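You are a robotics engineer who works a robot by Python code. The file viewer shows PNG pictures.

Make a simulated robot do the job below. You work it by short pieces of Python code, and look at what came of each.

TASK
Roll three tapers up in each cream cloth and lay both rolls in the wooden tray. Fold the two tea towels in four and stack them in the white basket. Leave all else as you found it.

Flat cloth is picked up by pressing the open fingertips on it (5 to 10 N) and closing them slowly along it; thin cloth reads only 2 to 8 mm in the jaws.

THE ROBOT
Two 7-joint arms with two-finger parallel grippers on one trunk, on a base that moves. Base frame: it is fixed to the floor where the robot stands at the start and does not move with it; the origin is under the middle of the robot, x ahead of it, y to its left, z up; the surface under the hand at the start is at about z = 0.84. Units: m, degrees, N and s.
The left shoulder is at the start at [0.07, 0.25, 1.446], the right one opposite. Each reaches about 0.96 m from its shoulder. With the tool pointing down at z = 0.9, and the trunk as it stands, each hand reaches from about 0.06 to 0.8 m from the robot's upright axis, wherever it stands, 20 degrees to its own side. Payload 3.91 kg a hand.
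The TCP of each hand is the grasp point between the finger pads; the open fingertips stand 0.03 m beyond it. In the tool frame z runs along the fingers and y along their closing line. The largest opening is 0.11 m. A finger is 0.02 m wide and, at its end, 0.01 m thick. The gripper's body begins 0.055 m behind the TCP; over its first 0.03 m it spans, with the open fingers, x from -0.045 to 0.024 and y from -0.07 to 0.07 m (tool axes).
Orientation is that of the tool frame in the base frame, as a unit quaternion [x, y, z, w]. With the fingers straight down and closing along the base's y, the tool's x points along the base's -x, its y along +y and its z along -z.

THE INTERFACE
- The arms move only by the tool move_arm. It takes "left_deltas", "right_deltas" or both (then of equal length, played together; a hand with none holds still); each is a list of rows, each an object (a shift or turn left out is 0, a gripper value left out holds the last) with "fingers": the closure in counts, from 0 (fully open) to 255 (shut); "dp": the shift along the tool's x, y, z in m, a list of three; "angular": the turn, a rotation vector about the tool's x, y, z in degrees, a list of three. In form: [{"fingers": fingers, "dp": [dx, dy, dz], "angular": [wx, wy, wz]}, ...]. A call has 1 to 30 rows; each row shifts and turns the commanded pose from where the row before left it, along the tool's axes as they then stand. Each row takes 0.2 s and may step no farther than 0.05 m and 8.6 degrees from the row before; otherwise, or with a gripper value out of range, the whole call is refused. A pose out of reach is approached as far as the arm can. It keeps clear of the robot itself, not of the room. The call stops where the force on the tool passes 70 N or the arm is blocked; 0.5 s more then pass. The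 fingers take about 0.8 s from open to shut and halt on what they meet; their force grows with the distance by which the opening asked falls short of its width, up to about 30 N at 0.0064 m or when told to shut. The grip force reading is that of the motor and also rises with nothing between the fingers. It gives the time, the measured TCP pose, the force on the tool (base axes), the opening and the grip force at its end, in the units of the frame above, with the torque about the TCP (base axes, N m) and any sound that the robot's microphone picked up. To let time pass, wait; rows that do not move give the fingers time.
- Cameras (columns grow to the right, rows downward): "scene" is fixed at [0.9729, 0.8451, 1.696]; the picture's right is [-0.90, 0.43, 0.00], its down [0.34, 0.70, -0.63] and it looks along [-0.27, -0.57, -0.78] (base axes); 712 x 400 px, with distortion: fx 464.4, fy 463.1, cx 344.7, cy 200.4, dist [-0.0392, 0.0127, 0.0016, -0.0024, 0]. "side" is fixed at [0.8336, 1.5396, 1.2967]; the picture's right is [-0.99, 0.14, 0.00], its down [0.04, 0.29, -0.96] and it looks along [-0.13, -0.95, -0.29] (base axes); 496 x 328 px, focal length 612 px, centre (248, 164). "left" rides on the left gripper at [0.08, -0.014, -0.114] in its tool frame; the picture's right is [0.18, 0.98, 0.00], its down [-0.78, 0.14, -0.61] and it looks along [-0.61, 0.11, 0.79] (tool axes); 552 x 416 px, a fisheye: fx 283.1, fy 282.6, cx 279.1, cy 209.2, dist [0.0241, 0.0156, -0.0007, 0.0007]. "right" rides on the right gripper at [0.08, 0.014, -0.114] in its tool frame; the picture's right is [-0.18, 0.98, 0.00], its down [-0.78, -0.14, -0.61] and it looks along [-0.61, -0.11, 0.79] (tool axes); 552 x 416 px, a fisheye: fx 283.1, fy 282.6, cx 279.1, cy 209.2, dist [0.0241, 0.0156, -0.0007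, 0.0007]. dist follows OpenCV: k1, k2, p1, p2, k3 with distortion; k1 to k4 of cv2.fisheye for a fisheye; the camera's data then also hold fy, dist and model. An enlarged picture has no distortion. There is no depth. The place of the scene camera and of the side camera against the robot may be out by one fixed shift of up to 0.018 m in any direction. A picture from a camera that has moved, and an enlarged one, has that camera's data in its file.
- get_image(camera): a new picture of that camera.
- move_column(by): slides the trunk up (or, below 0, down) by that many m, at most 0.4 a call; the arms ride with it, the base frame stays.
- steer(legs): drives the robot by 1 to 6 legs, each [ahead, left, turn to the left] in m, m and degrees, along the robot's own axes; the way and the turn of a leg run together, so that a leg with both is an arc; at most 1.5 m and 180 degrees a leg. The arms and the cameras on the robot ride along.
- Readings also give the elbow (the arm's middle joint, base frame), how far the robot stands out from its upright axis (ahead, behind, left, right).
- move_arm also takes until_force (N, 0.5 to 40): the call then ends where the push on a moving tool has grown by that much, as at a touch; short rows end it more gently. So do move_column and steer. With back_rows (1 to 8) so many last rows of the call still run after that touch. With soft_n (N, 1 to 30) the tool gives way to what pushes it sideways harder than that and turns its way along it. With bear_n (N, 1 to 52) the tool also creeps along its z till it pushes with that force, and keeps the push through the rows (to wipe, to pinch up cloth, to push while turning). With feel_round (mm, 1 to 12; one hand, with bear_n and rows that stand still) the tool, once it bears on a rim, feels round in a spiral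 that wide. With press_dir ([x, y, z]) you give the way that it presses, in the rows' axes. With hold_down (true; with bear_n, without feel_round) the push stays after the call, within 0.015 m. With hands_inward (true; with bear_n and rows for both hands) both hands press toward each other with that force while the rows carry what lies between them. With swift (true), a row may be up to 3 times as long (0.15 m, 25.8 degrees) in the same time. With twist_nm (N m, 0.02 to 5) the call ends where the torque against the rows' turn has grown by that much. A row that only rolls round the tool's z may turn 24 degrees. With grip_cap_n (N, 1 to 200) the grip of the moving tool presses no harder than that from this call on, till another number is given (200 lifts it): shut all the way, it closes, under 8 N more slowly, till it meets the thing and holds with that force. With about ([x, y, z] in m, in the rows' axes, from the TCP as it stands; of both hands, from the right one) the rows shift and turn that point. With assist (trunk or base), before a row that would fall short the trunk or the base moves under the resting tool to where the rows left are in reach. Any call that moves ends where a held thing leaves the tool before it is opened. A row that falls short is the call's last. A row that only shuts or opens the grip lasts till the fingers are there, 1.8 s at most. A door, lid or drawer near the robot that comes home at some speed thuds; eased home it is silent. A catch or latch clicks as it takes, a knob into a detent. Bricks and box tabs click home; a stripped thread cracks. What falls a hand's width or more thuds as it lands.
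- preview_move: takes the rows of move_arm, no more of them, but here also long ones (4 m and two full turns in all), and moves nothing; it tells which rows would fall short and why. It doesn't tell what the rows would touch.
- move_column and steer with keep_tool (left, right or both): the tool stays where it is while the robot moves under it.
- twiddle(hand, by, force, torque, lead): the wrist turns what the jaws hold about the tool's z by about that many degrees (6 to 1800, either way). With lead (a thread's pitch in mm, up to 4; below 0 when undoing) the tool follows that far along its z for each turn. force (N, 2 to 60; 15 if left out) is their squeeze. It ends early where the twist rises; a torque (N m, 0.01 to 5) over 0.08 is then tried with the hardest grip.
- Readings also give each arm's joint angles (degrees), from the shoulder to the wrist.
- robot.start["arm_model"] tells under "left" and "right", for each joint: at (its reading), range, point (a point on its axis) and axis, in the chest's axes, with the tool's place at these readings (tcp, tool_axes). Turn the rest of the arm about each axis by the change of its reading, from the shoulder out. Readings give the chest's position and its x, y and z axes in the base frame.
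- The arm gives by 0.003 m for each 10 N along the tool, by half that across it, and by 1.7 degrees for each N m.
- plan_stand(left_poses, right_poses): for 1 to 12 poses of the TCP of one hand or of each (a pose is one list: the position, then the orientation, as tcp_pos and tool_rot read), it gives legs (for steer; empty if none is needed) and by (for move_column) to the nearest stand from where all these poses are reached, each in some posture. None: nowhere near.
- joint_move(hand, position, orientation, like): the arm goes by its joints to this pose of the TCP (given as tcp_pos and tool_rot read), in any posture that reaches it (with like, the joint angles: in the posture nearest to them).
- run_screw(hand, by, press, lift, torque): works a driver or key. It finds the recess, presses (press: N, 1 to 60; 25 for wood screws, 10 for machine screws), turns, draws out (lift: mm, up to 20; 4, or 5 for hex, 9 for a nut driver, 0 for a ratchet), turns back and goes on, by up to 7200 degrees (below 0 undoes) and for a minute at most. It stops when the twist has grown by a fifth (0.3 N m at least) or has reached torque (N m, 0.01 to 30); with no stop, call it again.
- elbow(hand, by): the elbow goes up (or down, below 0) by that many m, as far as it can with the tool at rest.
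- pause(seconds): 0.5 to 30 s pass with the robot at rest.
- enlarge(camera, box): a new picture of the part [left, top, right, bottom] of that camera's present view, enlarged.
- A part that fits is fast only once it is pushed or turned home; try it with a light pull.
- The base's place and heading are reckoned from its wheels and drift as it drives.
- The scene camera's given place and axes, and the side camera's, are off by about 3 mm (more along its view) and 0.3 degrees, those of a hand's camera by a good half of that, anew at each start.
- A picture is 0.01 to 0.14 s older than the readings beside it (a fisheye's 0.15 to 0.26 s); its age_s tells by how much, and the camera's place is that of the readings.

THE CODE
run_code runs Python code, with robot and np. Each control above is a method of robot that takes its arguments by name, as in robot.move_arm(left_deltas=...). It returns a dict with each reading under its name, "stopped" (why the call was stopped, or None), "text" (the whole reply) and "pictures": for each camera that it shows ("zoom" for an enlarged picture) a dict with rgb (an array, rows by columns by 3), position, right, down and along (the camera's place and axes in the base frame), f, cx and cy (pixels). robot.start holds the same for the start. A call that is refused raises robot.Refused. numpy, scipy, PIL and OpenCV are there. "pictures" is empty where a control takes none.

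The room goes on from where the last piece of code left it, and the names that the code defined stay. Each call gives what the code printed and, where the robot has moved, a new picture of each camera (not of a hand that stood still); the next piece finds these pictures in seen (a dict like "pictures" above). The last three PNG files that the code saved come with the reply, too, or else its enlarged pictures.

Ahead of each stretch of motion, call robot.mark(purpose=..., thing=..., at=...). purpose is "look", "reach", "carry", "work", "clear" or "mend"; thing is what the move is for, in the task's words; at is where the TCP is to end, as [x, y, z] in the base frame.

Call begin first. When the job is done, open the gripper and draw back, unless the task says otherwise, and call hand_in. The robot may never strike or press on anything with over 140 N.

Request:
begin()

```text
The code runs in /workdir/runs/start0.
time_s: 0.0
left_tcp_pos: [0.5581, 0.2969, 1.0987]
left_tool_rot: [-0.003, 1.0, 0.002, 0.003]
left_force: [0.0, 0.0, 0.0]
left_ft_torque: [0.0, 0.0, 0.0]
left_gripper_width: 0.11
left_grasp_force: 0.2
left_joint angles: [38.7, 44.4, -43.3, 103.5, 57.1, -101.8, 41.0]
left_elbow: [0.2661, 0.5199, 1.225]
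right_tcp_pos: [0.5899, -0.0862, 1.0636]
right_tool_rot: [0.001, 1.0, -0.002, 0.002]
right_force: [0.0, 0.0, 0.0]
right_ft_torque: [0.0, 0.0, 0.0]
right_gripper_width: 0.11
right_grasp_force: 0.1
right_joint angles: [31.1, 3.2, -28.6, 90.2, 18.3, -115.4, 32.0]
right_elbow: [0.292, -0.263, 1.113]
trunk travel left (down, up): [-0.881, 0.059]
robot x, y, heading: [-0.0007, -0.0015, 0.1]
stands out: [0.65, 0.29, 0.61, 0.33]
chest position: [0.0053, 0.0016, 1.4457]
chest axes: [[1.0, 0.0, -0.0037], [0.0, 1.0, -0.0011], [0.0037, 0.0011, 1.0]]
at 0 s; pictures: scene, right, left, side
```

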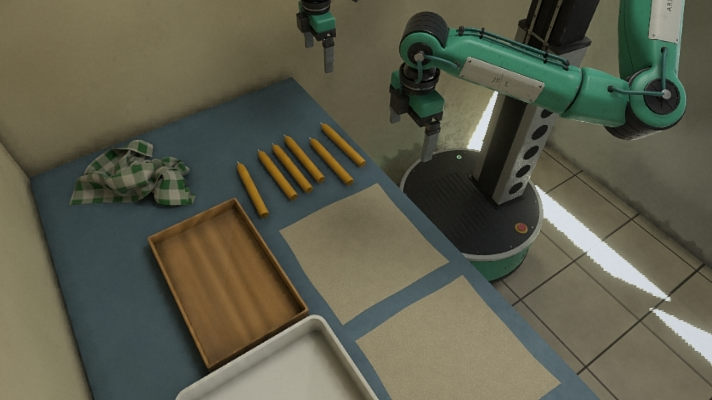

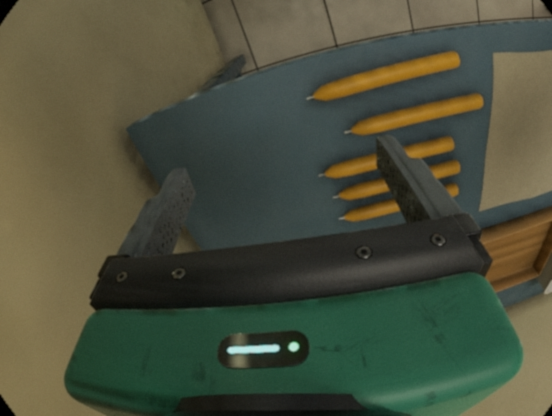

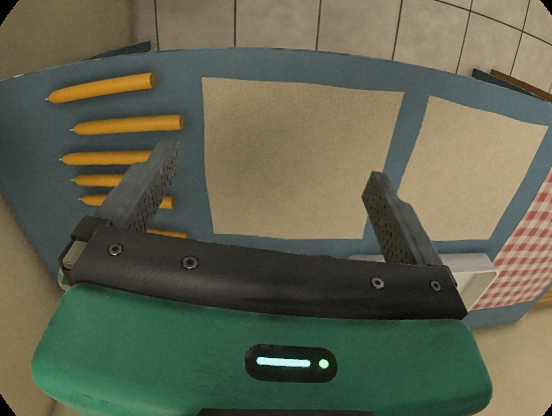

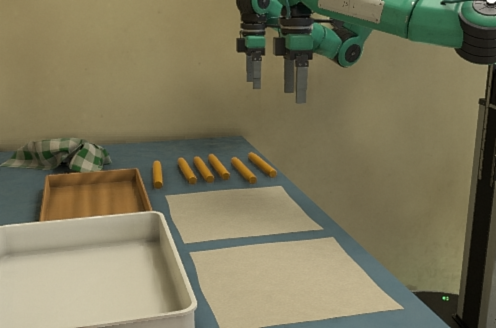

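```python
import json, os
print(robot.start.keys())
for k,v in robot.start.items():
    if k not in('pictures','text'): print(k, v)
for c,p in robot.start['pictures'].items():
    print(c, {k:(v if k!='rgb' else v.shape) for k,v in p.items()})
print(os.getcwd(), os.listdir('.'))
print([m for m in dir(robot) if not m.startswith('_')])
```

```text
dict_keys(['stopped', 'text', 'time_s', 'left_tcp_pos', 'left_tool_rot', 'left_force', 'left_ft_torque', 'left_gripper_width', 'left_grasp_force', 'left_joint angles', 'left_elbow', 'right_tcp_pos', 'right_tool_rot', 'right_force', 'right_ft_torque', 'right_gripper_width', 'right_grasp_force', 'right_joint angles', 'right_elbow', 'trunk travel left (down, up)', 'robot x, y, heading', 'stands out', 'chest position', 'chest axes', 'pictures', 'arm_model'])
stopped None
time_s 0.0
left_tcp_pos [0.5581, 0.2969, 1.0987]
left_tool_rot [-0.003, 1.0, 0.002, 0.003]
left_force [0.0, 0.0, 0.0]
left_ft_torque [0.0, 0.0, 0.0]
left_gripper_width 0.11
left_grasp_force 0.2
left_joint angles [38.7, 44.4, -43.3, 103.5, 57.1, -101.8, 41.0]
left_elbow [0.2661, 0.5199, 1.225]
right_tcp_pos [0.5899, -0.0862, 1.0636]
right_tool_rot [0.001, 1.0, -0.002, 0.002]
right_force [0.0, 0.0, 0.0]
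right_ft_torque [0.0, 0.0, 0.0]
right_gripper_width 0.11
right_grasp_force 0.1
right_joint angles [31.1, 3.2, -28.6, 90.2, 18.3, -115.4, 32.0]
right_elbow [0.292, -0.263, 1.113]
trunk travel left (down, up) [-0.881, 0.059]
robot x, y, heading [-0.0007, -0.0015, 0.1]
stands out [0.65, 0.29, 0.61, 0.33]
chest position [0.0053, 0.0016, 1.4457]
chest axes [[1.0, 0.0, -0.0037], [0.0, 1.0, -0.0011], [0.0037, 0.0011, 1.0]]
arm_model {'left': {'at': [38.72, 44.44, -43.33, 103.53, 57.1, -101.76, 41.04], 'range': [[-66.0, 170.0], [-23.0, 147.0], [-147.0, 147.0], [2.0, 144.0], [-164.0, 164.0], [-115.0, 115.0], [-172.0, 172.0]], 'point': [[0.0647, 0.1728, 0.0008], [0.0647, 0.2484, 0.0008], [0.1185, 0.3325, -0.0657], [0.2615, 0.5189, -0.2194], [0.3618, 0.4544, -0.2049], [0.5476, 0.2933, -0.152], [0.5484, 0.2936, -0.207]], 'axis': [[0.0, -1.0, -0.0011], [0.7779, -0.0007, 0.6284], [-0.4487, -0.7007, 0.5547], [-0.2138, -0.5185, -0.8279], [-0.7387, 0.6404, -0.2103], [-0.6529, -0.7574, -0.0132], [-0.0136, -0.0057, 0.9999]], 'slides': [False, False, False, False, False, False, False], 'tcp': [0.5502, 0.2944, -0.342], 'tool_axes': [[-0.9999, -0.0047, -0.0136], [-0.0048, 1.0, 0.0057], [0.0136, 0.0057, -0.9999]]}, 'right': {'at': [31.11, 3.22, -28.62, 90.23, 18.34, -115.4, 31.98], 'range': [[-66.0, 170.0], [-23.0, 147.0], [-147.0, 147.0], [2.0, 144.0], [-164.0, 164.0], [-115.0, 115.0], [-172.0, 172.0]], 'point': [[0.0647, -0.176, 0.0004], [0.0647, -0.2516, 0.0003], [0.127, -0.2582, -0.1021], [0.2876, -0.2641, -0.3322], [0.3882, -0.2086, -0.2975], [0.5799, -0.0883, -0.1874], [0.5805, -0.0884, -0.2424]], 'axis': [[0.0, -1.0, -0.0011], [-0.8542, 0.0006, -0.5199], [0.5191, -0.0553, -0.8529], [0.3836, -0.8767, 0.2903], [0.7618, 0.478, 0.4372], [0.5283, -0.849, 0.0078], [0.0119, -0.0017, -0.9999]],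 'slides': [False, False, False, False, False, False, False], 'tcp': [0.5821, -0.0887, -0.3774], 'tool_axes': [[-0.9999, 0.0014, -0.0119], [0.0014, 1.0, -0.0017], [0.0119, -0.0017, -0.9999]]}}
scene {'position': array([0.9729, 0.8451, 1.696 ]), 'right': array([-0.902 ,  0.4317,  0.    ]), 'down': array([ 0.3354,  0.7008, -0.6296]), 'along': array([-0.2718, -0.5679, -0.7769]), 'f': 464.4, 'cx': 344.7, 'cy': 200.4, 'fy': 463.1, 'dist': array([-0.0392,  0.0127,  0.0016, -0.0024,  0.    ]), 'model': 'radial', 'age_s': 0.089, 'rgb': (400, 712, 3)}
right {'position': array([ 0.5112, -0.0718,  1.1775]), 'right': array([ 0.179 ,  0.9838, -0.0023]), 'down': array([ 0.7724, -0.1391,  0.6198]), 'along': array([ 0.6094, -0.1127, -0.7848]), 'f': 283.1, 'cx': 279.1, 'cy': 209.2, 'fy': 282.6, 'dist': array([ 0.0241,  0.0156, -0.0007,  0.0007]), 'model': 'fisheye', 'age_s': 0.199, 'rgb': (416, 552, 3)}
left {'position': array([0.4784, 0.2814, 1.2116]), 'right': array([-0.1835,  0.983 ,  0.003 ]), 'down': array([0.7707, 0.1419, 0.6212]), 'along': array([ 0.6102,  0.1162, -0.7836]), 'f': 283.1, 'cx': 279.1, 'cy': 209.2, 'fy': 282.6, 'dist': array([ 0.0241,  0.0156, -0.0007,  0.0007]), 'model': 'fisheye', 'age_s': 0.213, 'rgb': (416, 552, 3)}
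side {'position': array([0.8336, 1.5396, 1.2967]), 'right': array([-0.9908,  0.1353,  0.    ]), 'down': array([ 0.039 ,  0.2858, -0.9575]), 'along': array([-0.1295, -0.9487, -0.2885]), 'f': 612.1, 'cx': 248.0, 'cy': 164.0, 'age_s': 0.084, 'rgb': (328, 496, 3)}
/workdir/runs/start0 ['now.json', '.link', '.new', '.mark', '.shown', 'printed.txt', 'pics']
['Refused', 'start']
at 0 s; pictures: none, as the robot has not moved
```

```python
import numpy as np, cv2
from PIL import Image
from scipy.spatial.transform import Rotation as Rot
def ray(p,u,v):
    fx=p['f']; fy=p.get('fy',fx)
    K=np.array([[fx,0,p['cx']],[0,fy,p['cy']],[0,0,1.]])
    pt=np.array([[[u,v]]],float)
    m=p.get('model')
    if m=='fisheye': xy=cv2.fisheye.undistortPoints(pt,K,np.array(p['dist'],float))[0,0]
    elif m=='radial': xy=cv2.undistortPoints(pt,K,np.array(p['dist'],float))[0,0]
    else: xy=np.array([(u-p['cx'])/fx,(v-p['cy'])/fy])
    d=np.array(p['right'])*xy[0]+np.array(p['down'])*xy[1]+np.array(p['along'])
    return np.array(p['position']),d/np.linalg.norm(d)
def onz(p,u,v,z=0.84):
    o,d=ray(p,u,v); return o+d*(z-o[2])/d[2]
def proj(p,P):
    P=np.atleast_2d(np.array(P,float))-np.array(p['position'])
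    c=np.stack([P@np.array(p['right']),P@np.array(p['down']),P@np.array(p['along'])],1)
    fx=p['f']; fy=p.get('fy',fx); m=p.get('model')
    if m=='fisheye':
        r=np.hypot(c[:,0],c[:,1])+1e-12; th=np.arctan2(r,c[:,2]); k=p['dist']
        td=th*(1+k[0]*th**2+k[1]*th**4+k[2]*th**6+k[3]*th**8)
        x=td*c[:,0]/r; y=td*c[:,1]/r
    else:
        x=c[:,0]/c[:,2]; y=c[:,1]/c[:,2]
        if m=='radial':
            k1,k2,p1,p2,k3=p['dist']; r2=x*x+y*y; s=1+k1*r2+k2*r2**2+k3*r2**3
            x,y=x*s+2*p1*x*y+p2*(r2+2*x*x), y*s+p1*(r2+2*y*y)+2*p2*x*y
    return np.stack([fx*x+p['cx'],fy*y+p['cy']],1)
def tri(*obs):
    A=np.zeros((3,3));b=np.zeros(3);rs=[]
    for p,u,v in obs:
        o,d=ray(p,u,v);M=np.eye(3)-np.outer(d,d);A+=M;b+=M@o;rs.append((o,M))
    X=np.linalg.solve(A,b); return X,[float(np.linalg.norm(M@(X-o))) for o,M in rs]
def ortho(p,x0,x1,y0,y1,z=0.84,res=0.001,name=None,grid=0.05):
    # view as the robot sees it from above: up=+x, left=+y
    xs=np.arange(x1,x0,-res); ys=np.arange(y1,y0,-res)
    X,Y=np.meshgrid(xs,ys,indexing='ij')
    P=np.stack([X.ravel(),Y.ravel(),np.full(X.size,z)],1)
    uv=proj(p,P).reshape(X.shape+(2,)).astype(np.float32)
    back=((P-np.array(p['position']))@np.array(p['along'])<0.02).reshape(X.shape)
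    uv[back]=-10
    im=cv2.remap(np.ascontiguousarray(p['rgb']),uv[...,0],uv[...,1],cv2.INTER_CUBIC)
    if grid:
        ov=im.copy()
        for gx in np.arange(np.ceil(x0/grid)*grid,x1,grid):
            r=int(round((x1-gx)/res)); cv2.line(ov,(0,r),(im.shape[1],r),(255,255,255),1)
        for gy in np.arange(np.ceil(y0/grid)*grid,y1,grid):
            c=int(round((y1-gy)/res)); cv2.line(ov,(c,0),(c,im.shape[0]),(255,255,255),1)
        im=cv2.addWeighted(ov,0.25,im,0.75,0)
        for gx in np.arange(np.ceil(x0/grid)*grid,x1,grid):
            r=int(round((x1-gx)/res)); cv2.putText(im,'%.2f'%gx,(2,r-2),0,0.38,(255,255,0),1)
        for gy in np.arange(np.ceil(y0/grid)*grid,y1,grid):
            c=int(round((y1-gy)/res)); cv2.putText(im,'%.2f'%gy,(c+1,11),0,0.38,(0,255,255),1)
    if name: Image.fromarray(im).save(name)
    return im
P0=robot.start['pictures']
r=robot.enlarge(camera='scene',box=[40,80,400,280]); 
print(r['text']); z=r['pictures']['zoom']; print({k:(v if k!='rgb' else v.shape) for k,v in z.items()})
ortho(P0['scene'],0.25,1.25,-0.4,0.9,res=0.00125,name='o1.png')
ortho(P0['left'],0.25,1.25,-0.3,1.3,res=0.0015,name='o2.png')
Image.fromarray(z['rgb']).save('z.png')
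```

```text
1.96 times; it has an f, cx and cy of its own
{'position': array([0.9729, 0.8451, 1.696 ]), 'right': array([-0.902 ,  0.4317,  0.    ]), 'down': array([ 0.3354,  0.7008, -0.6296]), 'along': array([-0.2718, -0.5679, -0.7769]), 'f': 908.0, 'cx': 603.2, 'cy': 240.2, 'age_s': 0.089, 'rgb': (398, 712, 3)}
at 0 s; pictures: o1.png, o2.png, z.png
```

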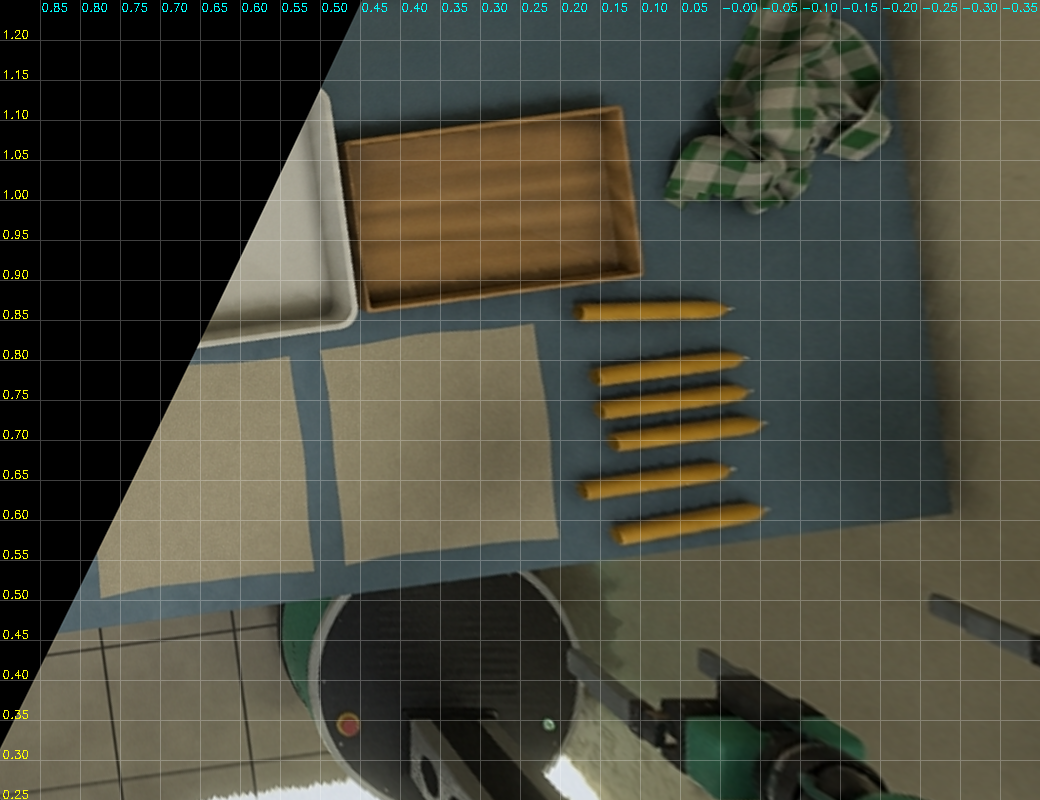

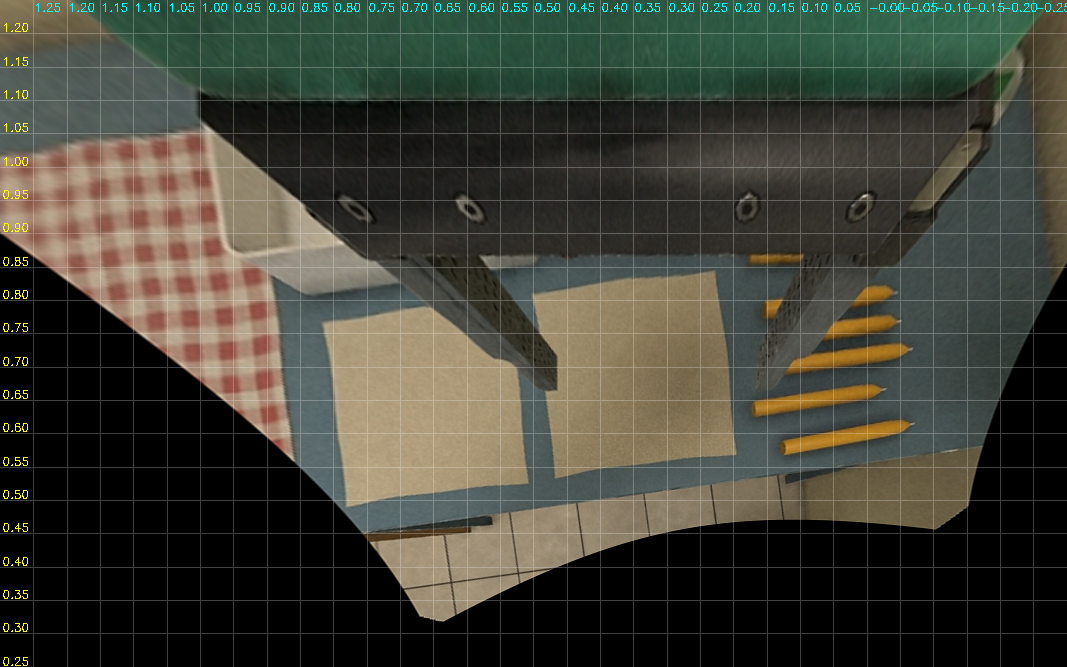

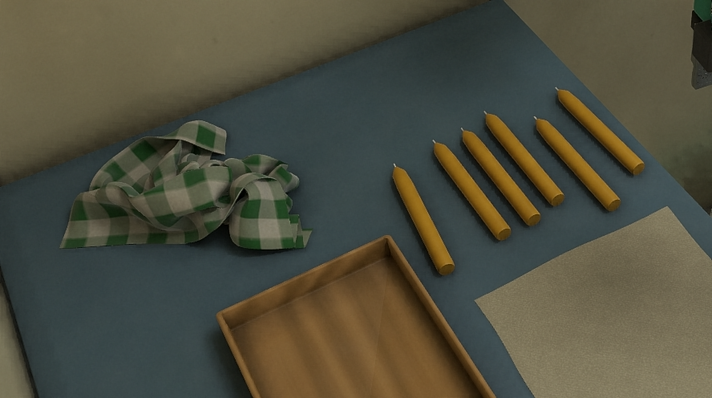

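```python
def zoom(cam,box,name=None):
    r=robot.enlarge(camera=cam,box=box); z=r['pictures']['zoom']
    if name: Image.fromarray(z['rgb']).save(name)
    return z
z1=zoom('left',[380,40,552,340],'z1.png')
z2=zoom('side',[0,120,300,328],'z2.png')
z3=zoom('scene',[60,120,210,225],'z3.png')
```

```text
at 0 s; pictures: z1.png, z2.png, z3.png
```

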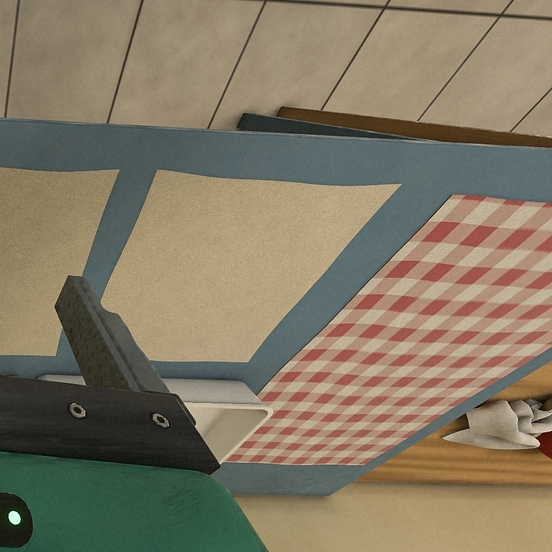

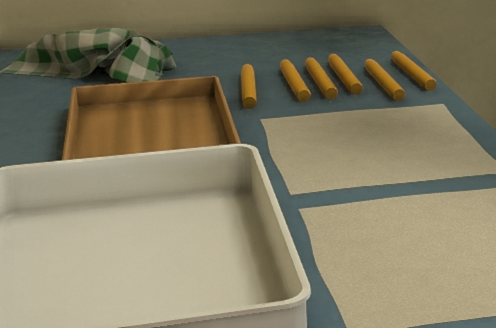

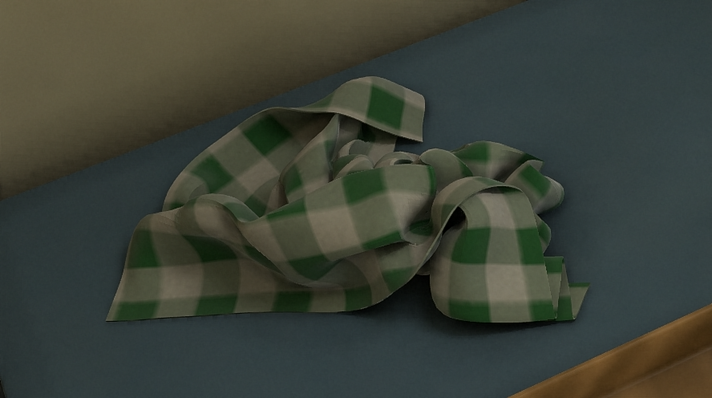

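```python
z4=zoom('left',[490,130,552,330],'z1.png')
print({k:(v if k!='rgb' else v.shape) for k,v in z4.items()})
ortho(z1,0.25,1.45,0.6,2.0,res=0.0015,name='o2.png',grid=0.1)
z5=zoom('right',[60,0,330,200],'z2.png')
```

```text
{'position': array([0.4784, 0.2814, 1.2116]), 'right': array([-0.1835,  0.983 ,  0.003 ]), 'down': array([0.7707, 0.1419, 0.6212]), 'along': array([ 0.6102,  0.1162, -0.7836]), 'f': 522.8, 'cx': -342.6, 'cy': 212.1, 'age_s': 0.213, 'rgb': (552, 552, 3)}
at 0 s; pictures: z1.png, o2.png, z2.png
```

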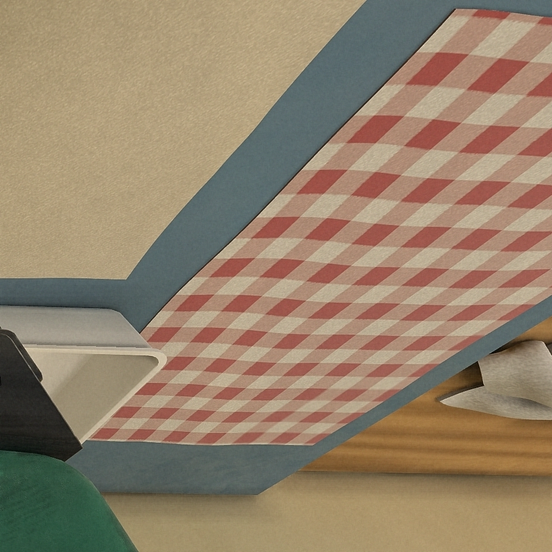

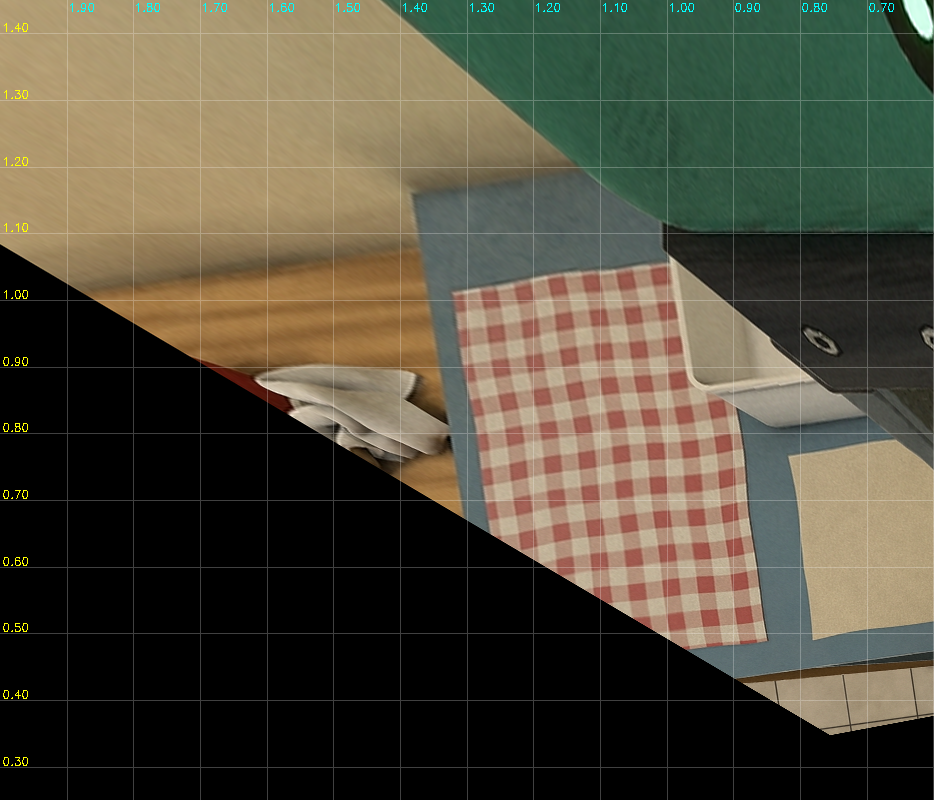

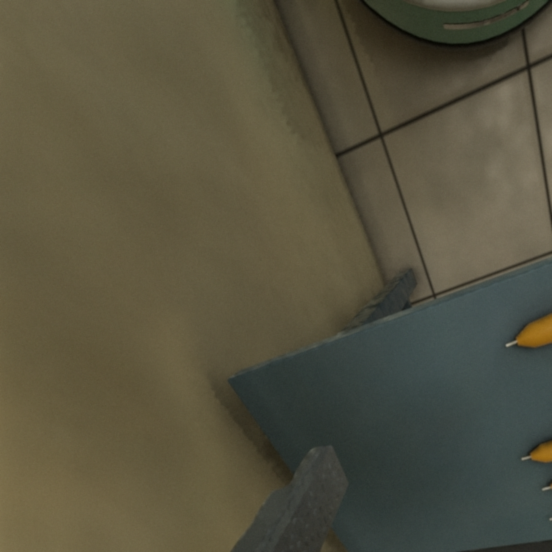

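```python
zL=zoom('left',[30,50,250,250],'z1.png')
zR=zoom('right',[290,30,530,240],'z2.png')
zS=zoom('scene',[220,110,460,330],'z3.png')
```

```text
at 0 s; pictures: z1.png, z2.png, z3.png
```

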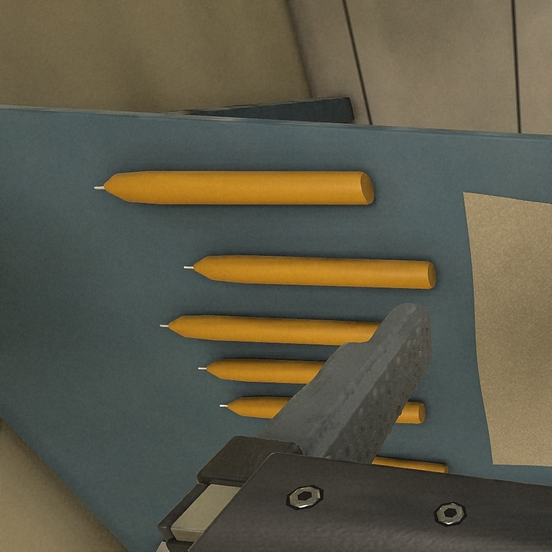

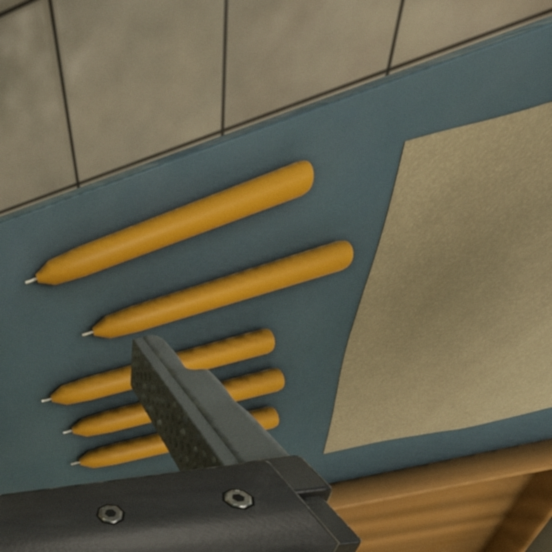

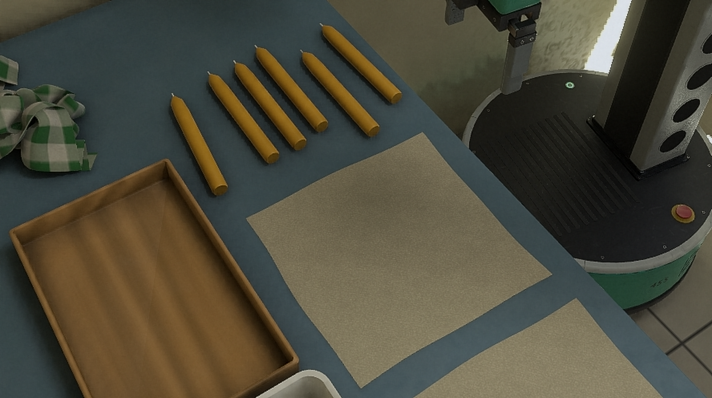

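```python
pairs={'w1':((94,188),(25,283),(320.5,24)),
'w2':((183,267.5),(83,335),(300.5,50)),
'w3':((160,325.5),(41,402),(255,45)),
'w4':((198,368.5),(63,433),(234.5,59.5)),
'w5':((219.5,406),(71,464.5),(207.5,71)),
'c_nr':((463.5,192.5),(405.5,141.5),(422.5,132.5)),
'c_fr':((492.5,463),(325,453),(246,218))}
for k,(a,b,c) in pairs.items():
    X,e=tri((zL,*a),(zR,*b))
    o,d=ray(zS,*c); v=X-o; perp=v-d*(v@d)
    print(k,X.round(4),np.round(e,4),'scene miss',perp.round(4), onz(zS,*c,z=X[2]).round(4))
zc=zoom('left',[190,60,552,270],'z1.png')
zs2=zoom('side',[150,140,420,328],'z2.png')
zs3=zoom('scene',[130,180,580,400],'z3.png')
```

```text
w1 [ 0.6098 -0.0582  0.8535] [0.0014 0.0014] scene miss [-0.0067 -0.0057  0.0088] [ 0.6202 -0.0431  0.8535]
w2 [ 0.659  -0.0159  0.855 ] [0.0013 0.0013] scene miss [-0.0079 -0.0054  0.0083] [ 0.6699 -0.0023  0.855 ]
w3 [ 0.7185 -0.0561  0.8527] [0.0009 0.0009] scene miss [-0.0049 -0.0053  0.007 ] [ 0.7255 -0.0434  0.8527]
w4 [ 0.7578 -0.0382  0.8537] [0.0013 0.0013] scene miss [-0.0042 -0.0051  0.0063] [ 0.7635 -0.0265  0.8537]
w5 [ 0.7997 -0.0324  0.854 ] [0.0013 0.0013] scene miss [-0.0055 -0.0052  0.0065] [ 0.8065 -0.0206  0.854 ]
c_nr [0.5679 0.1977 0.8429] [0.0007 0.0007] scene miss [-0.0079 -0.0042  0.0068] [0.579  0.207  0.8429]
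c_fr [0.8374 0.2303 0.8457] [0.0007 0.0007] scene miss [-0.0078 -0.0053  0.0049] [0.8459 0.2391 0.8457]
at 0 s; pictures: z1.png, z2.png, z3.png
```

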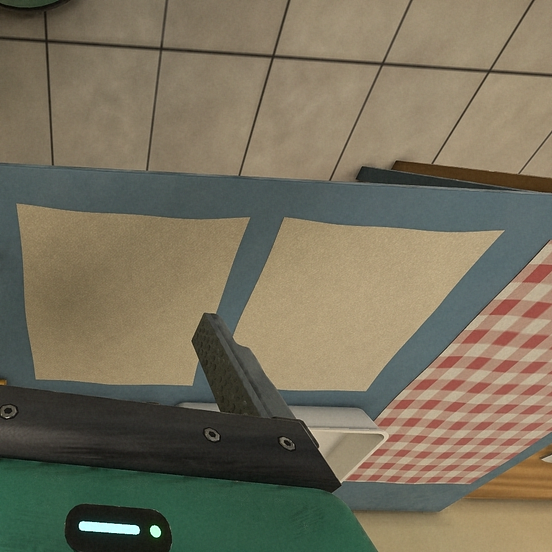

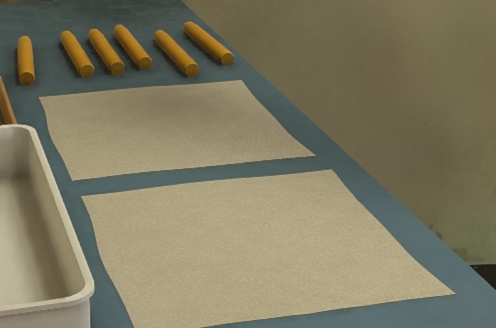

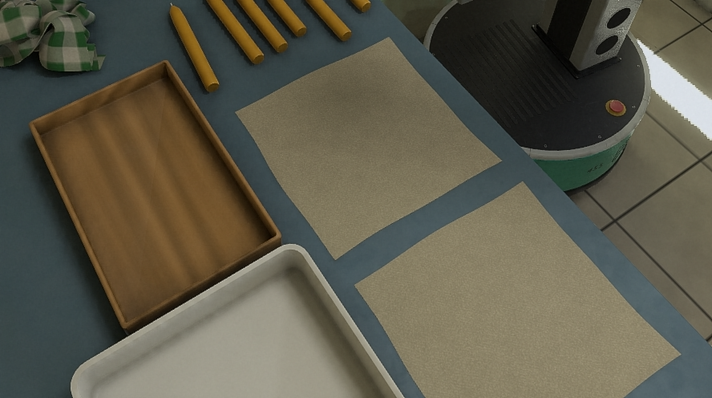

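```python
ZT=0.843
cl={'c1_nr':((17,204.5),(241,80.5),(389,37.5)),
'c1_nl':((250,217),(316,155.5),(501.5,161)),
'c1_fl':((192.5,385),(73,181),(335,260)),
'c1_fr':((35,379),(39,97),(235,112.5)),
'c2_nr':((284,217),(332,169.5),(523,181.5)),
'c2_nl':((504,230),(455,294),(681,354)),
'c2_fr':(None,(80,196),(354,285))}
for k,(a,b,c) in cl.items():
    X=onz(zc,*a,ZT) if a else None
    Y,e=tri((zs2,*b),(zs3,*c))
    print(k,None if X is None else X.round(4),Y.round(4),np.round(e,4), None if X is None else (X-Y).round(4))
print('c2_fl',onz(zc,368,390.5,ZT).round(4))
# table front edge
for z_,pts in((zc,[(0,162),(200,175),(360,183),(550,193)]),(z5,[(229,379),(550,258)]),(zL,[(0,105),(550,133)])):
    print([onz(z_,*p,ZT).round(4).tolist() for p in pts])
print('far left corner',onz(z4,256,494,ZT).round(3), 'red',onz(z4,456,9,ZT).round(3),onz(z4,313,444,ZT).round(3))
print('far right corner',onz(P0['scene'],30,179,ZT).round(3), onz(P0['scene'],292,77,ZT).round(3), onz(P0['scene'],95,398,ZT).round(3))
```

```text
c1_nr [0.5694 0.1983 0.843 ] [0.5728 0.1983 0.831 ] [0.0007 0.0007] [-0.0033 -0.0001  0.012 ]
c1_nl [0.5329 0.4675 0.843 ] [0.539  0.4665 0.8315] [0.0012 0.0012] [-0.0061  0.001   0.0115]
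c1_fl [0.8068 0.5026 0.843 ] [0.8097 0.4976 0.8312] [0.0009 0.0009] [-0.0029  0.005   0.0118]
c1_fr [0.8422 0.2293 0.843 ] [0.8435 0.23   0.8317] [0.001 0.001] [-0.0013 -0.0007  0.0113]
c2_nr [0.5256 0.5069 0.843 ] [0.5313 0.5063 0.8316] [0.0008 0.0008] [-0.0057  0.0006  0.0114]
c2_nl [0.4902 0.7773 0.843 ] [0.4979 0.775  0.8319] [0.0005 0.0005] [-0.0077  0.0023  0.0111]
c2_fr None [0.8034 0.5375 0.8322] [0.0002 0.0002] None
c2_fl [0.7629 0.818  0.843 ]
[[0.5311, 0.1805, 0.843], [0.5035, 0.3933, 0.843], [0.4784, 0.5698, 0.843], [0.4478, 0.7877, 0.843]]
[[0.5964, -0.2981, 0.843], [0.5561, -0.0189, 0.843]]
[[0.5713, -0.1049, 0.843], [0.5199, 0.2562, 0.843]]
far left corner [1.154 1.373 0.843] red [0.489 0.846 0.843] [1.006 1.313 0.843]
far right corner [ 1.35  -0.179  0.843] [ 0.61  -0.283  0.843] [1.268 0.438 0.843]
at 0 s; pictures: none, as the robot has not moved
```

```python
PSI=np.radians(7.7); O=np.array([0.596,-0.297,0.0])
RT=Rot.from_euler('z',PSI).as_matrix()
def W(u,v,h=0.0): return O+RT@np.array([u,v,0])+np.array([0,0,ZT+h])
def T(P):
    P=np.array(P,float); return (P-O)@RT-np.array([0,0,ZT])
SH={'scene':np.array([-0.004,0.0005,0.0115]),'side':np.array([-0.004,0.0005,0.0115])}
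def fix(p,cam):
    if cam in SH:
        p=dict(p); p['position']=np.array(p['position'])+SH[cam]
    return p
def zoom(cam,box,name=None):
    r=robot.enlarge(camera=cam,box=[int(b) for b in box]); z=fix(r['pictures']['zoom'],cam)
    if name: Image.fromarray(z['rgb']).save(name)
    return z
def onT(p,u,v,h=0.0): return T(onz(p,u,v,ZT+h))
def orthoT(p,u0,u1,v0,v1,h=0.0,res=0.001,name=None,grid=0.05):
    us=np.arange(u1,u0,-res); vs=np.arange(v1,v0,-res)
    U,V=np.meshgrid(us,vs,indexing='ij')
    P=np.stack([U.ravel(),V.ravel(),np.zeros(U.size)],1)@RT.T+O+np.array([0,0,ZT+h])
    uv=proj(p,P).reshape(U.shape+(2,)).astype(np.float32)
    back=((P-np.array(p['position']))@np.array(p['along'])<0.02).reshape(U.shape); uv[back]=-10
    im=cv2.remap(np.ascontiguousarray(p['rgb']),uv[...,0],uv[...,1],cv2.INTER_CUBIC)
    if grid:
        ov=im.copy()
        gu=np.arange(np.ceil(u0/grid-1e-6)*grid,u1,grid); gv=np.arange(np.ceil(v0/grid-1e-6)*grid,v1,grid)
        for g in gu: r=int(round((u1-g)/res)); cv2.line(ov,(0,r),(im.shape[1],r),(255,255,255),1)
        for g in gv: c=int(round((v1-g)/res)); cv2.line(ov,(c,0),(c,im.shape[0]),(255,255,255),1)
        im=cv2.addWeighted(ov,0.22,im,0.78,0)
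        for g in gu: r=int(round((u1-g)/res)); cv2.putText(im,'%.2f'%g,(2,r-2),0,0.38,(255,255,0),1)
        for g in gv: c=int(round((v1-g)/res)); cv2.putText(im,'%.2f'%g,(c+1,11),0,0.38,(0,255,255),1)
    if name: Image.fromarray(im).save(name)
    return im
def tapers(p,u0,u1,v0,v1,h=0.0105):
    res=0.0005
    im=orthoT(p,u0,u1,v0,v1,h=h,res=res,grid=0)
    hsv=cv2.cvtColor(im,cv2.COLOR_RGB2HSV)
    m=((hsv[...,0]>14)&(hsv[...,0]<28)&(hsv[...,1]>170)&(hsv[...,2]>45)).astype(np.uint8)
    m=cv2.morphologyEx(m,cv2.MORPH_OPEN,np.ones((5,5),np.uint8))
    n,lab,st,_=cv2.connectedComponentsWithStats(m); out=[]
    for i in range(1,n):
        if st[i,4]<1500: continue
        r,c=np.nonzero(lab==i); Q=np.stack([u1-r*res,v1-c*res],1)
        c0=Q.mean(0); w,vv=np.linalg.eigh(np.cov((Q-c0).T)); a=vv[:,1]*np.sign(vv[1,1]); s=(Q-c0)@a; t=(Q-c0)@np.array([a[1],-a[0]])
        mid=np.abs(s)<0.3*(s.max()-s.min())
        out.append(dict(c=(c0+a*(s.max()+s.min())/2).round(4),ang=round(np.degrees(np.arctan2(-a[0],a[1])),1),L=round(s.max()-s.min(),4),w=round(np.percentile(t[mid],99.5)-np.percentile(t[mid],0.5),4)))
    return sorted(out,key=lambda d:d['c'][0])
for nm,p in(('L',zL),('R',zR),('S',fix(zS,'scene'))):
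    print(nm); [print('  ',t) for t in tapers(p,0.0,0.345,0.2,0.5)]
for k,(a,b,c) in cl.items():
    print(k,T(onz(zc,*a,ZT)).round(4) if a else None, onT(fix(zs3,'scene'),*c).round(4), onT(fix(zs2,'side'),*b).round(4))
s3=fix(zs3,'scene'); sd=fix(z2,'side')
for nm,a,b in(('tray nr',(165,61),(217,76)),('tray fr',(31,123),(73,87)),('basket nr',(298,247),(253,147))):
    X,e=tri((s3,*a),(sd,*b)); print(nm,T(X).round(4),np.round(e,4))
print(T([0,0,0]))
orthoT(fix(P0['scene'],'scene'),-0.05,0.8,-0.05,1.15,res=0.0012,name='o1.png')
```

```text
L
   {'c': array([0.0418, 0.3373]), 'ang': np.float64(2.8), 'L': np.float64(0.189), 'w': np.float64(0.0197)}
   {'c': array([0.1002, 0.3711]), 'ang': np.float64(1.1), 'L': np.float64(0.1882), 'w': np.float64(0.0205)}
   {'c': array([0.1537, 0.3196]), 'ang': np.float64(1.1), 'L': np.float64(0.1782), 'w': np.float64(0.0221)}
   {'c': array([0.1958, 0.2954]), 'ang': np.float64(2.3), 'L': np.float64(0.1059), 'w': np.float64(0.0231)}
   {'c': array([0.2376, 0.2727]), 'ang': np.float64(10.5), 'L': np.float64(0.0606), 'w': np.float64(0.0231)}
   {'c': array([0.2404, 0.4179]), 'ang': np.float64(45.1), 'L': np.float64(0.0346), 'w': np.float64(0.0208)}
   {'c': array([0.3092, 0.4028]), 'ang': np.float64(-6.6), 'L': np.float64(0.076), 'w': np.float64(0.0088)}
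R
   {'c': array([0.0396, 0.3387]), 'ang': np.float64(2.4), 'L': np.float64(0.1877), 'w': np.float64(0.02)}
   {'c': array([0.0979, 0.3737]), 'ang': np.float64(0.6), 'L': np.float64(0.1885), 'w': np.float64(0.0209)}
   {'c': array([0.1511, 0.3829]), 'ang': np.float64(-3.4), 'L': np.float64(0.076), 'w': np.float64(0.023)}
   {'c': array([0.1512, 0.2687]), 'ang': np.float64(-0.2), 'L': np.float64(0.0705), 'w': np.float64(0.0225)}
   {'c': array([0.1931, 0.408 ]), 'ang': np.float64(-8.1), 'L': np.float64(0.0517), 'w': np.float64(0.0254)}
   {'c': array([0.1934, 0.2814]), 'ang': np.float64(-2.3), 'L': np.float64(0.0729), 'w': np.float64(0.0239)}
   {'c': array([0.2357, 0.2886]), 'ang': np.float64(-1.8), 'L': np.float64(0.0874), 'w': np.float64(0.025)}
S
   {'c': array([0.0433, 0.3392]), 'ang': np.float64(2.2), 'L': np.float64(0.1886), 'w': np.float64(0.0211)}
   {'c': array([0.1016, 0.3737]), 'ang': np.float64(0.4), 'L': np.float64(0.1885), 'w': np.float64(0.0204)}
   {'c': array([0.155 , 0.3278]), 'ang': np.float64(-0.4), 'L': np.float64(0.1896), 'w': np.float64(0.0198)}
   {'c': array([0.1966, 0.3393]), 'ang': np.float64(-0.3), 'L': np.float64(0.1895), 'w': np.float64(0.0195)}
   {'c': array([0.2385, 0.3393]), 'ang': np.float64(-0.3), 'L': np.float64(0.1895), 'w': np.float64(0.0194)}
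   {'c': array([0.3118, 0.3497]), 'ang': np.float64(-6.5), 'L': np.float64(0.1899), 'w': np.float64(0.0185)}
c1_nr [0.04   0.4944 0.    ] [0.0406 0.4954 0.    ] [0.039  0.4958 0.    ]
c1_nl [0.0399 0.766  0.    ] [0.0433 0.7652 0.    ] [0.0404 0.7643 0.    ]
c1_fl [0.316  0.7641 0.    ] [ 0.3153  0.7599 -0.    ] [0.3135 0.7601 0.    ]
c1_fr [0.3145 0.4886 0.    ] [0.313 0.49  0.   ] [0.3109 0.4889 0.    ]
c2_nr [0.0379 0.806  0.    ] [ 0.0404  0.8057 -0.    ] [0.0385 0.805  0.    ]
c2_nl [0.0391 1.0788 0.    ] [ 0.0428  1.0764 -0.    ] [0.0415 1.0757 0.    ]
c2_fr None [0.3135 0.8    0.    ] [0.313  0.7987 0.    ]
tray nr [0.3614 0.3737 0.0339] [0.0022 0.0022]
tray fr [0.5663 0.375  0.0349] [0.0007 0.0007]
basket nr [0.3553 0.7436 0.0578] [0.0017 0.0017]
[-0.55083209  0.37417778 -0.843     ]
at 0 s; pictures: o1.png
```

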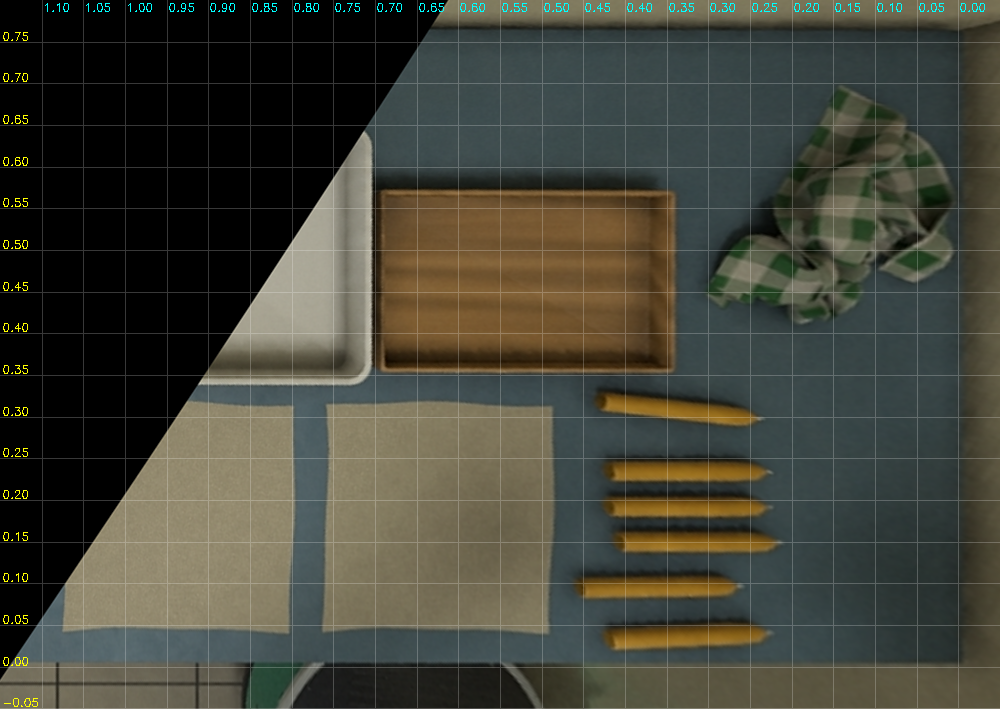

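```python
from scipy.optimize import least_squares
AM=robot.start['arm_model']
def fk(hand,q,allp=False):
    m=AM[hand]; R=np.eye(3); t=np.zeros(3); pts=[]
    for i in range(7):
        a=np.array(m['axis'][i]); a/=np.linalg.norm(a); p=np.array(m['point'][i])
        pts.append(R@p+t)
        Ri=Rot.from_rotvec(a*np.radians(q[i]-m['at'][i])).as_matrix()
        t=R@(p-Ri@p)+t; R=R@Ri
    P=R@np.array(m['tcp'])+t; Rt=R@np.array(m['tool_axes']).T
    return (P,Rt,np.array(pts)) if allp else (P,Rt)
R0=np.diag([-1.,1,-1])
def ori(yaw=0,pitch=0,roll=0):
    # table axes. yaw about the vertical first; pitch>0: fingers point back to the robot; roll>0: fingers point to the left (+v)
    return Rot.from_euler('x',roll,degrees=True).as_matrix()@Rot.from_euler('y',pitch,degrees=True).as_matrix()@Rot.from_euler('z',yaw,degrees=True).as_matrix()@R0
def ik(hand,stand,Pt,Rt,q0=None,zc=1.4457,tries=6):
    # stand=(u,v,heading rel. to table); Pt in table coords (h over table)
    Rs=Rot.from_euler('z',stand[2],degrees=True).as_matrix()
    Pc=Rs.T@(np.array(Pt)-np.array([stand[0],stand[1],zc-ZT]))-np.array([0.006,0,0]); Rc=Rs.T@Rt
    lo,hi=np.array(AM[hand]['range']).T; mid=(lo+hi)/2; half=(hi-lo)/2
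    def f(q):
        P,R=fk(hand,q); x=(q-mid)/half
        return np.r_[(P-Pc)*100,Rot.from_matrix(R@Rc.T).as_rotvec()*30,0.12*x**5]
    best=None; rs=np.random.RandomState(0)
    for k in range(tries):
        s=np.clip(np.array(AM[hand]['at'] if q0 is None else q0,float)+(rs.randn(7)*25 if k else 0),lo+1,hi-1)
        r=least_squares(f,s,bounds=(lo,hi),max_nfev=60)
        if best is None or r.cost<best.cost: best=r
        if best.cost<0.003: break
    q=best.x; P,R,pts=fk(hand,q,True)
    el=Rs@pts[3]+np.array([stand[0],stand[1],zc-ZT])
    return q,np.linalg.norm(P-Pc),np.degrees(Rot.from_matrix(R@Rc.T).magnitude()),np.min(np.minimum(q-lo,hi-q)),el
def tcp_from_tip(tip,R): return np.array(tip,float)-0.03*R[:,2]
def test(stand,zc,L):
    for nm,hand,tip,R in L:
        q,e,a,mg,el=ik(hand,stand,tcp_from_tip(tip,R),R,zc=zc,tries=3)
        print(nm,hand,'err %.3f %.1f margin %.0f'%(e,a,mg),q.round(0),el.round(2))
L=[('taper far','right',(0.31,0.35,0),ori(90)),('taper far','right',(0.31,0.35,0),ori(-90)),('taper near','right',(0.04,0.34,0),ori(-90)),('taper near','right',(0.04,0.34,0),ori(90)),
('c2 put','right',(0.18,0.94,0),ori(-90)),('c2 put','right',(0.18,0.94,0),ori(90)),
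('c1 near','right',(0.04,0.54,0),ori(0,-15)),('c1 near','left',(0.04,0.72,0),ori(0,-15)),
('c1 over','right',(0.2,0.54,0.02),ori(0,45)),('c1 over','left',(0.2,0.72,0.02),ori(0,45)),
('c1 far','right',(0.31,0.54,0.0),ori(0,15)),('c1 far','left',(0.31,0.72,0.0),ori(0,15)),
('c1 back','right',(0.1,0.54,0.0),ori(0,-40)),('c1 back','left',(0.1,0.72,0.0),ori(0,-40)),
('c2 over','right',(0.2,0.85,0.02),ori(0,45)),('c2 over','left',(0.2,1.03,0.02),ori(0,45)),
('tray','right',(0.51,0.54,0.01),ori(-90))]
test((-0.26,0.74,0),1.4457,L)
```

```text
taper far right err 0.000 0.0 margin 48 [ 38.  45. -65.  73.  60. -67. -64.] [-0.01  0.22  0.38]
taper far right err 0.000 0.0 margin 27 [ 17.  22. -10.  73.  23. -88.  92.] [-0.06  0.34  0.25]
taper near right err 0.000 0.0 margin 28 [-25.  21.   8. 111.  22. -87.  91.] [-0.33  0.34  0.26]
taper near right err 0.000 0.0 margin 33 [ -1.  67. -51. 111.  42. -58. -43.] [-0.19  0.13  0.43]
c2 put right err 0.000 0.0 margin 7 [ 31. -16. -68.  56.  23. -83. 154.] [0.01 0.61 0.28]
c2 put right err 0.000 0.0 margin 10 [ 44. -13. -90.  56.  46. -75. -14.] [0.07 0.6  0.33]
c1 near right err 0.000 0.0 margin 26 [ -6.  42. -54. 118.   5. -73.  62.] [-0.21  0.23  0.29]
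c1 near left err 0.000 0.0 margin 27 [ 19.  17. -84. 104.   5. -88.  84.] [-0.07  1.09  0.24]
c1 over right err 0.000 0.0 margin 20 [ 52.  23. -91.  58.  95. -95.  34.] [0.1  0.35 0.37]
c1 over left err 0.000 0.0 margin 19 [  55.   -4. -100.   37.  105.  -92.   40.] [0.13 0.94 0.37]
c1 far right err 0.000 0.0 margin 19 [ 31.  14. -37.  62.  35. -96.  24.] [0.02 0.4  0.28]
c1 far left err 0.000 0.0 margin 22 [ 54.  -1. -87.  43.  73. -77.  45.] [0.13 0.96 0.37]
c1 back right err 0.000 0.0 margin 32 [-17.  34. -43. 112. -26. -54.  66.] [-0.28  0.27  0.28]
c1 back left err 0.000 0.0 margin 36 [ -0.  13. -67.  99. -34. -73.  75.] [-0.19  1.06  0.21]
c2 over right err 0.008 0.9 margin 0 [ 52. -23. -90.   9.  94. -95.  33.] [0.09 0.66 0.38]
c2 over left err 0.000 0.0 margin 24 [  57.   30. -102.   58.  102.  -91.   26.] [0.1  1.17 0.41]
tray right err 0.018 1.9 margin 4 [ 60.  -1. -56.   6.  53. -62.  97.] [0.16 0.51 0.41]
at 0 s; pictures: none, as the robot has not moved
```

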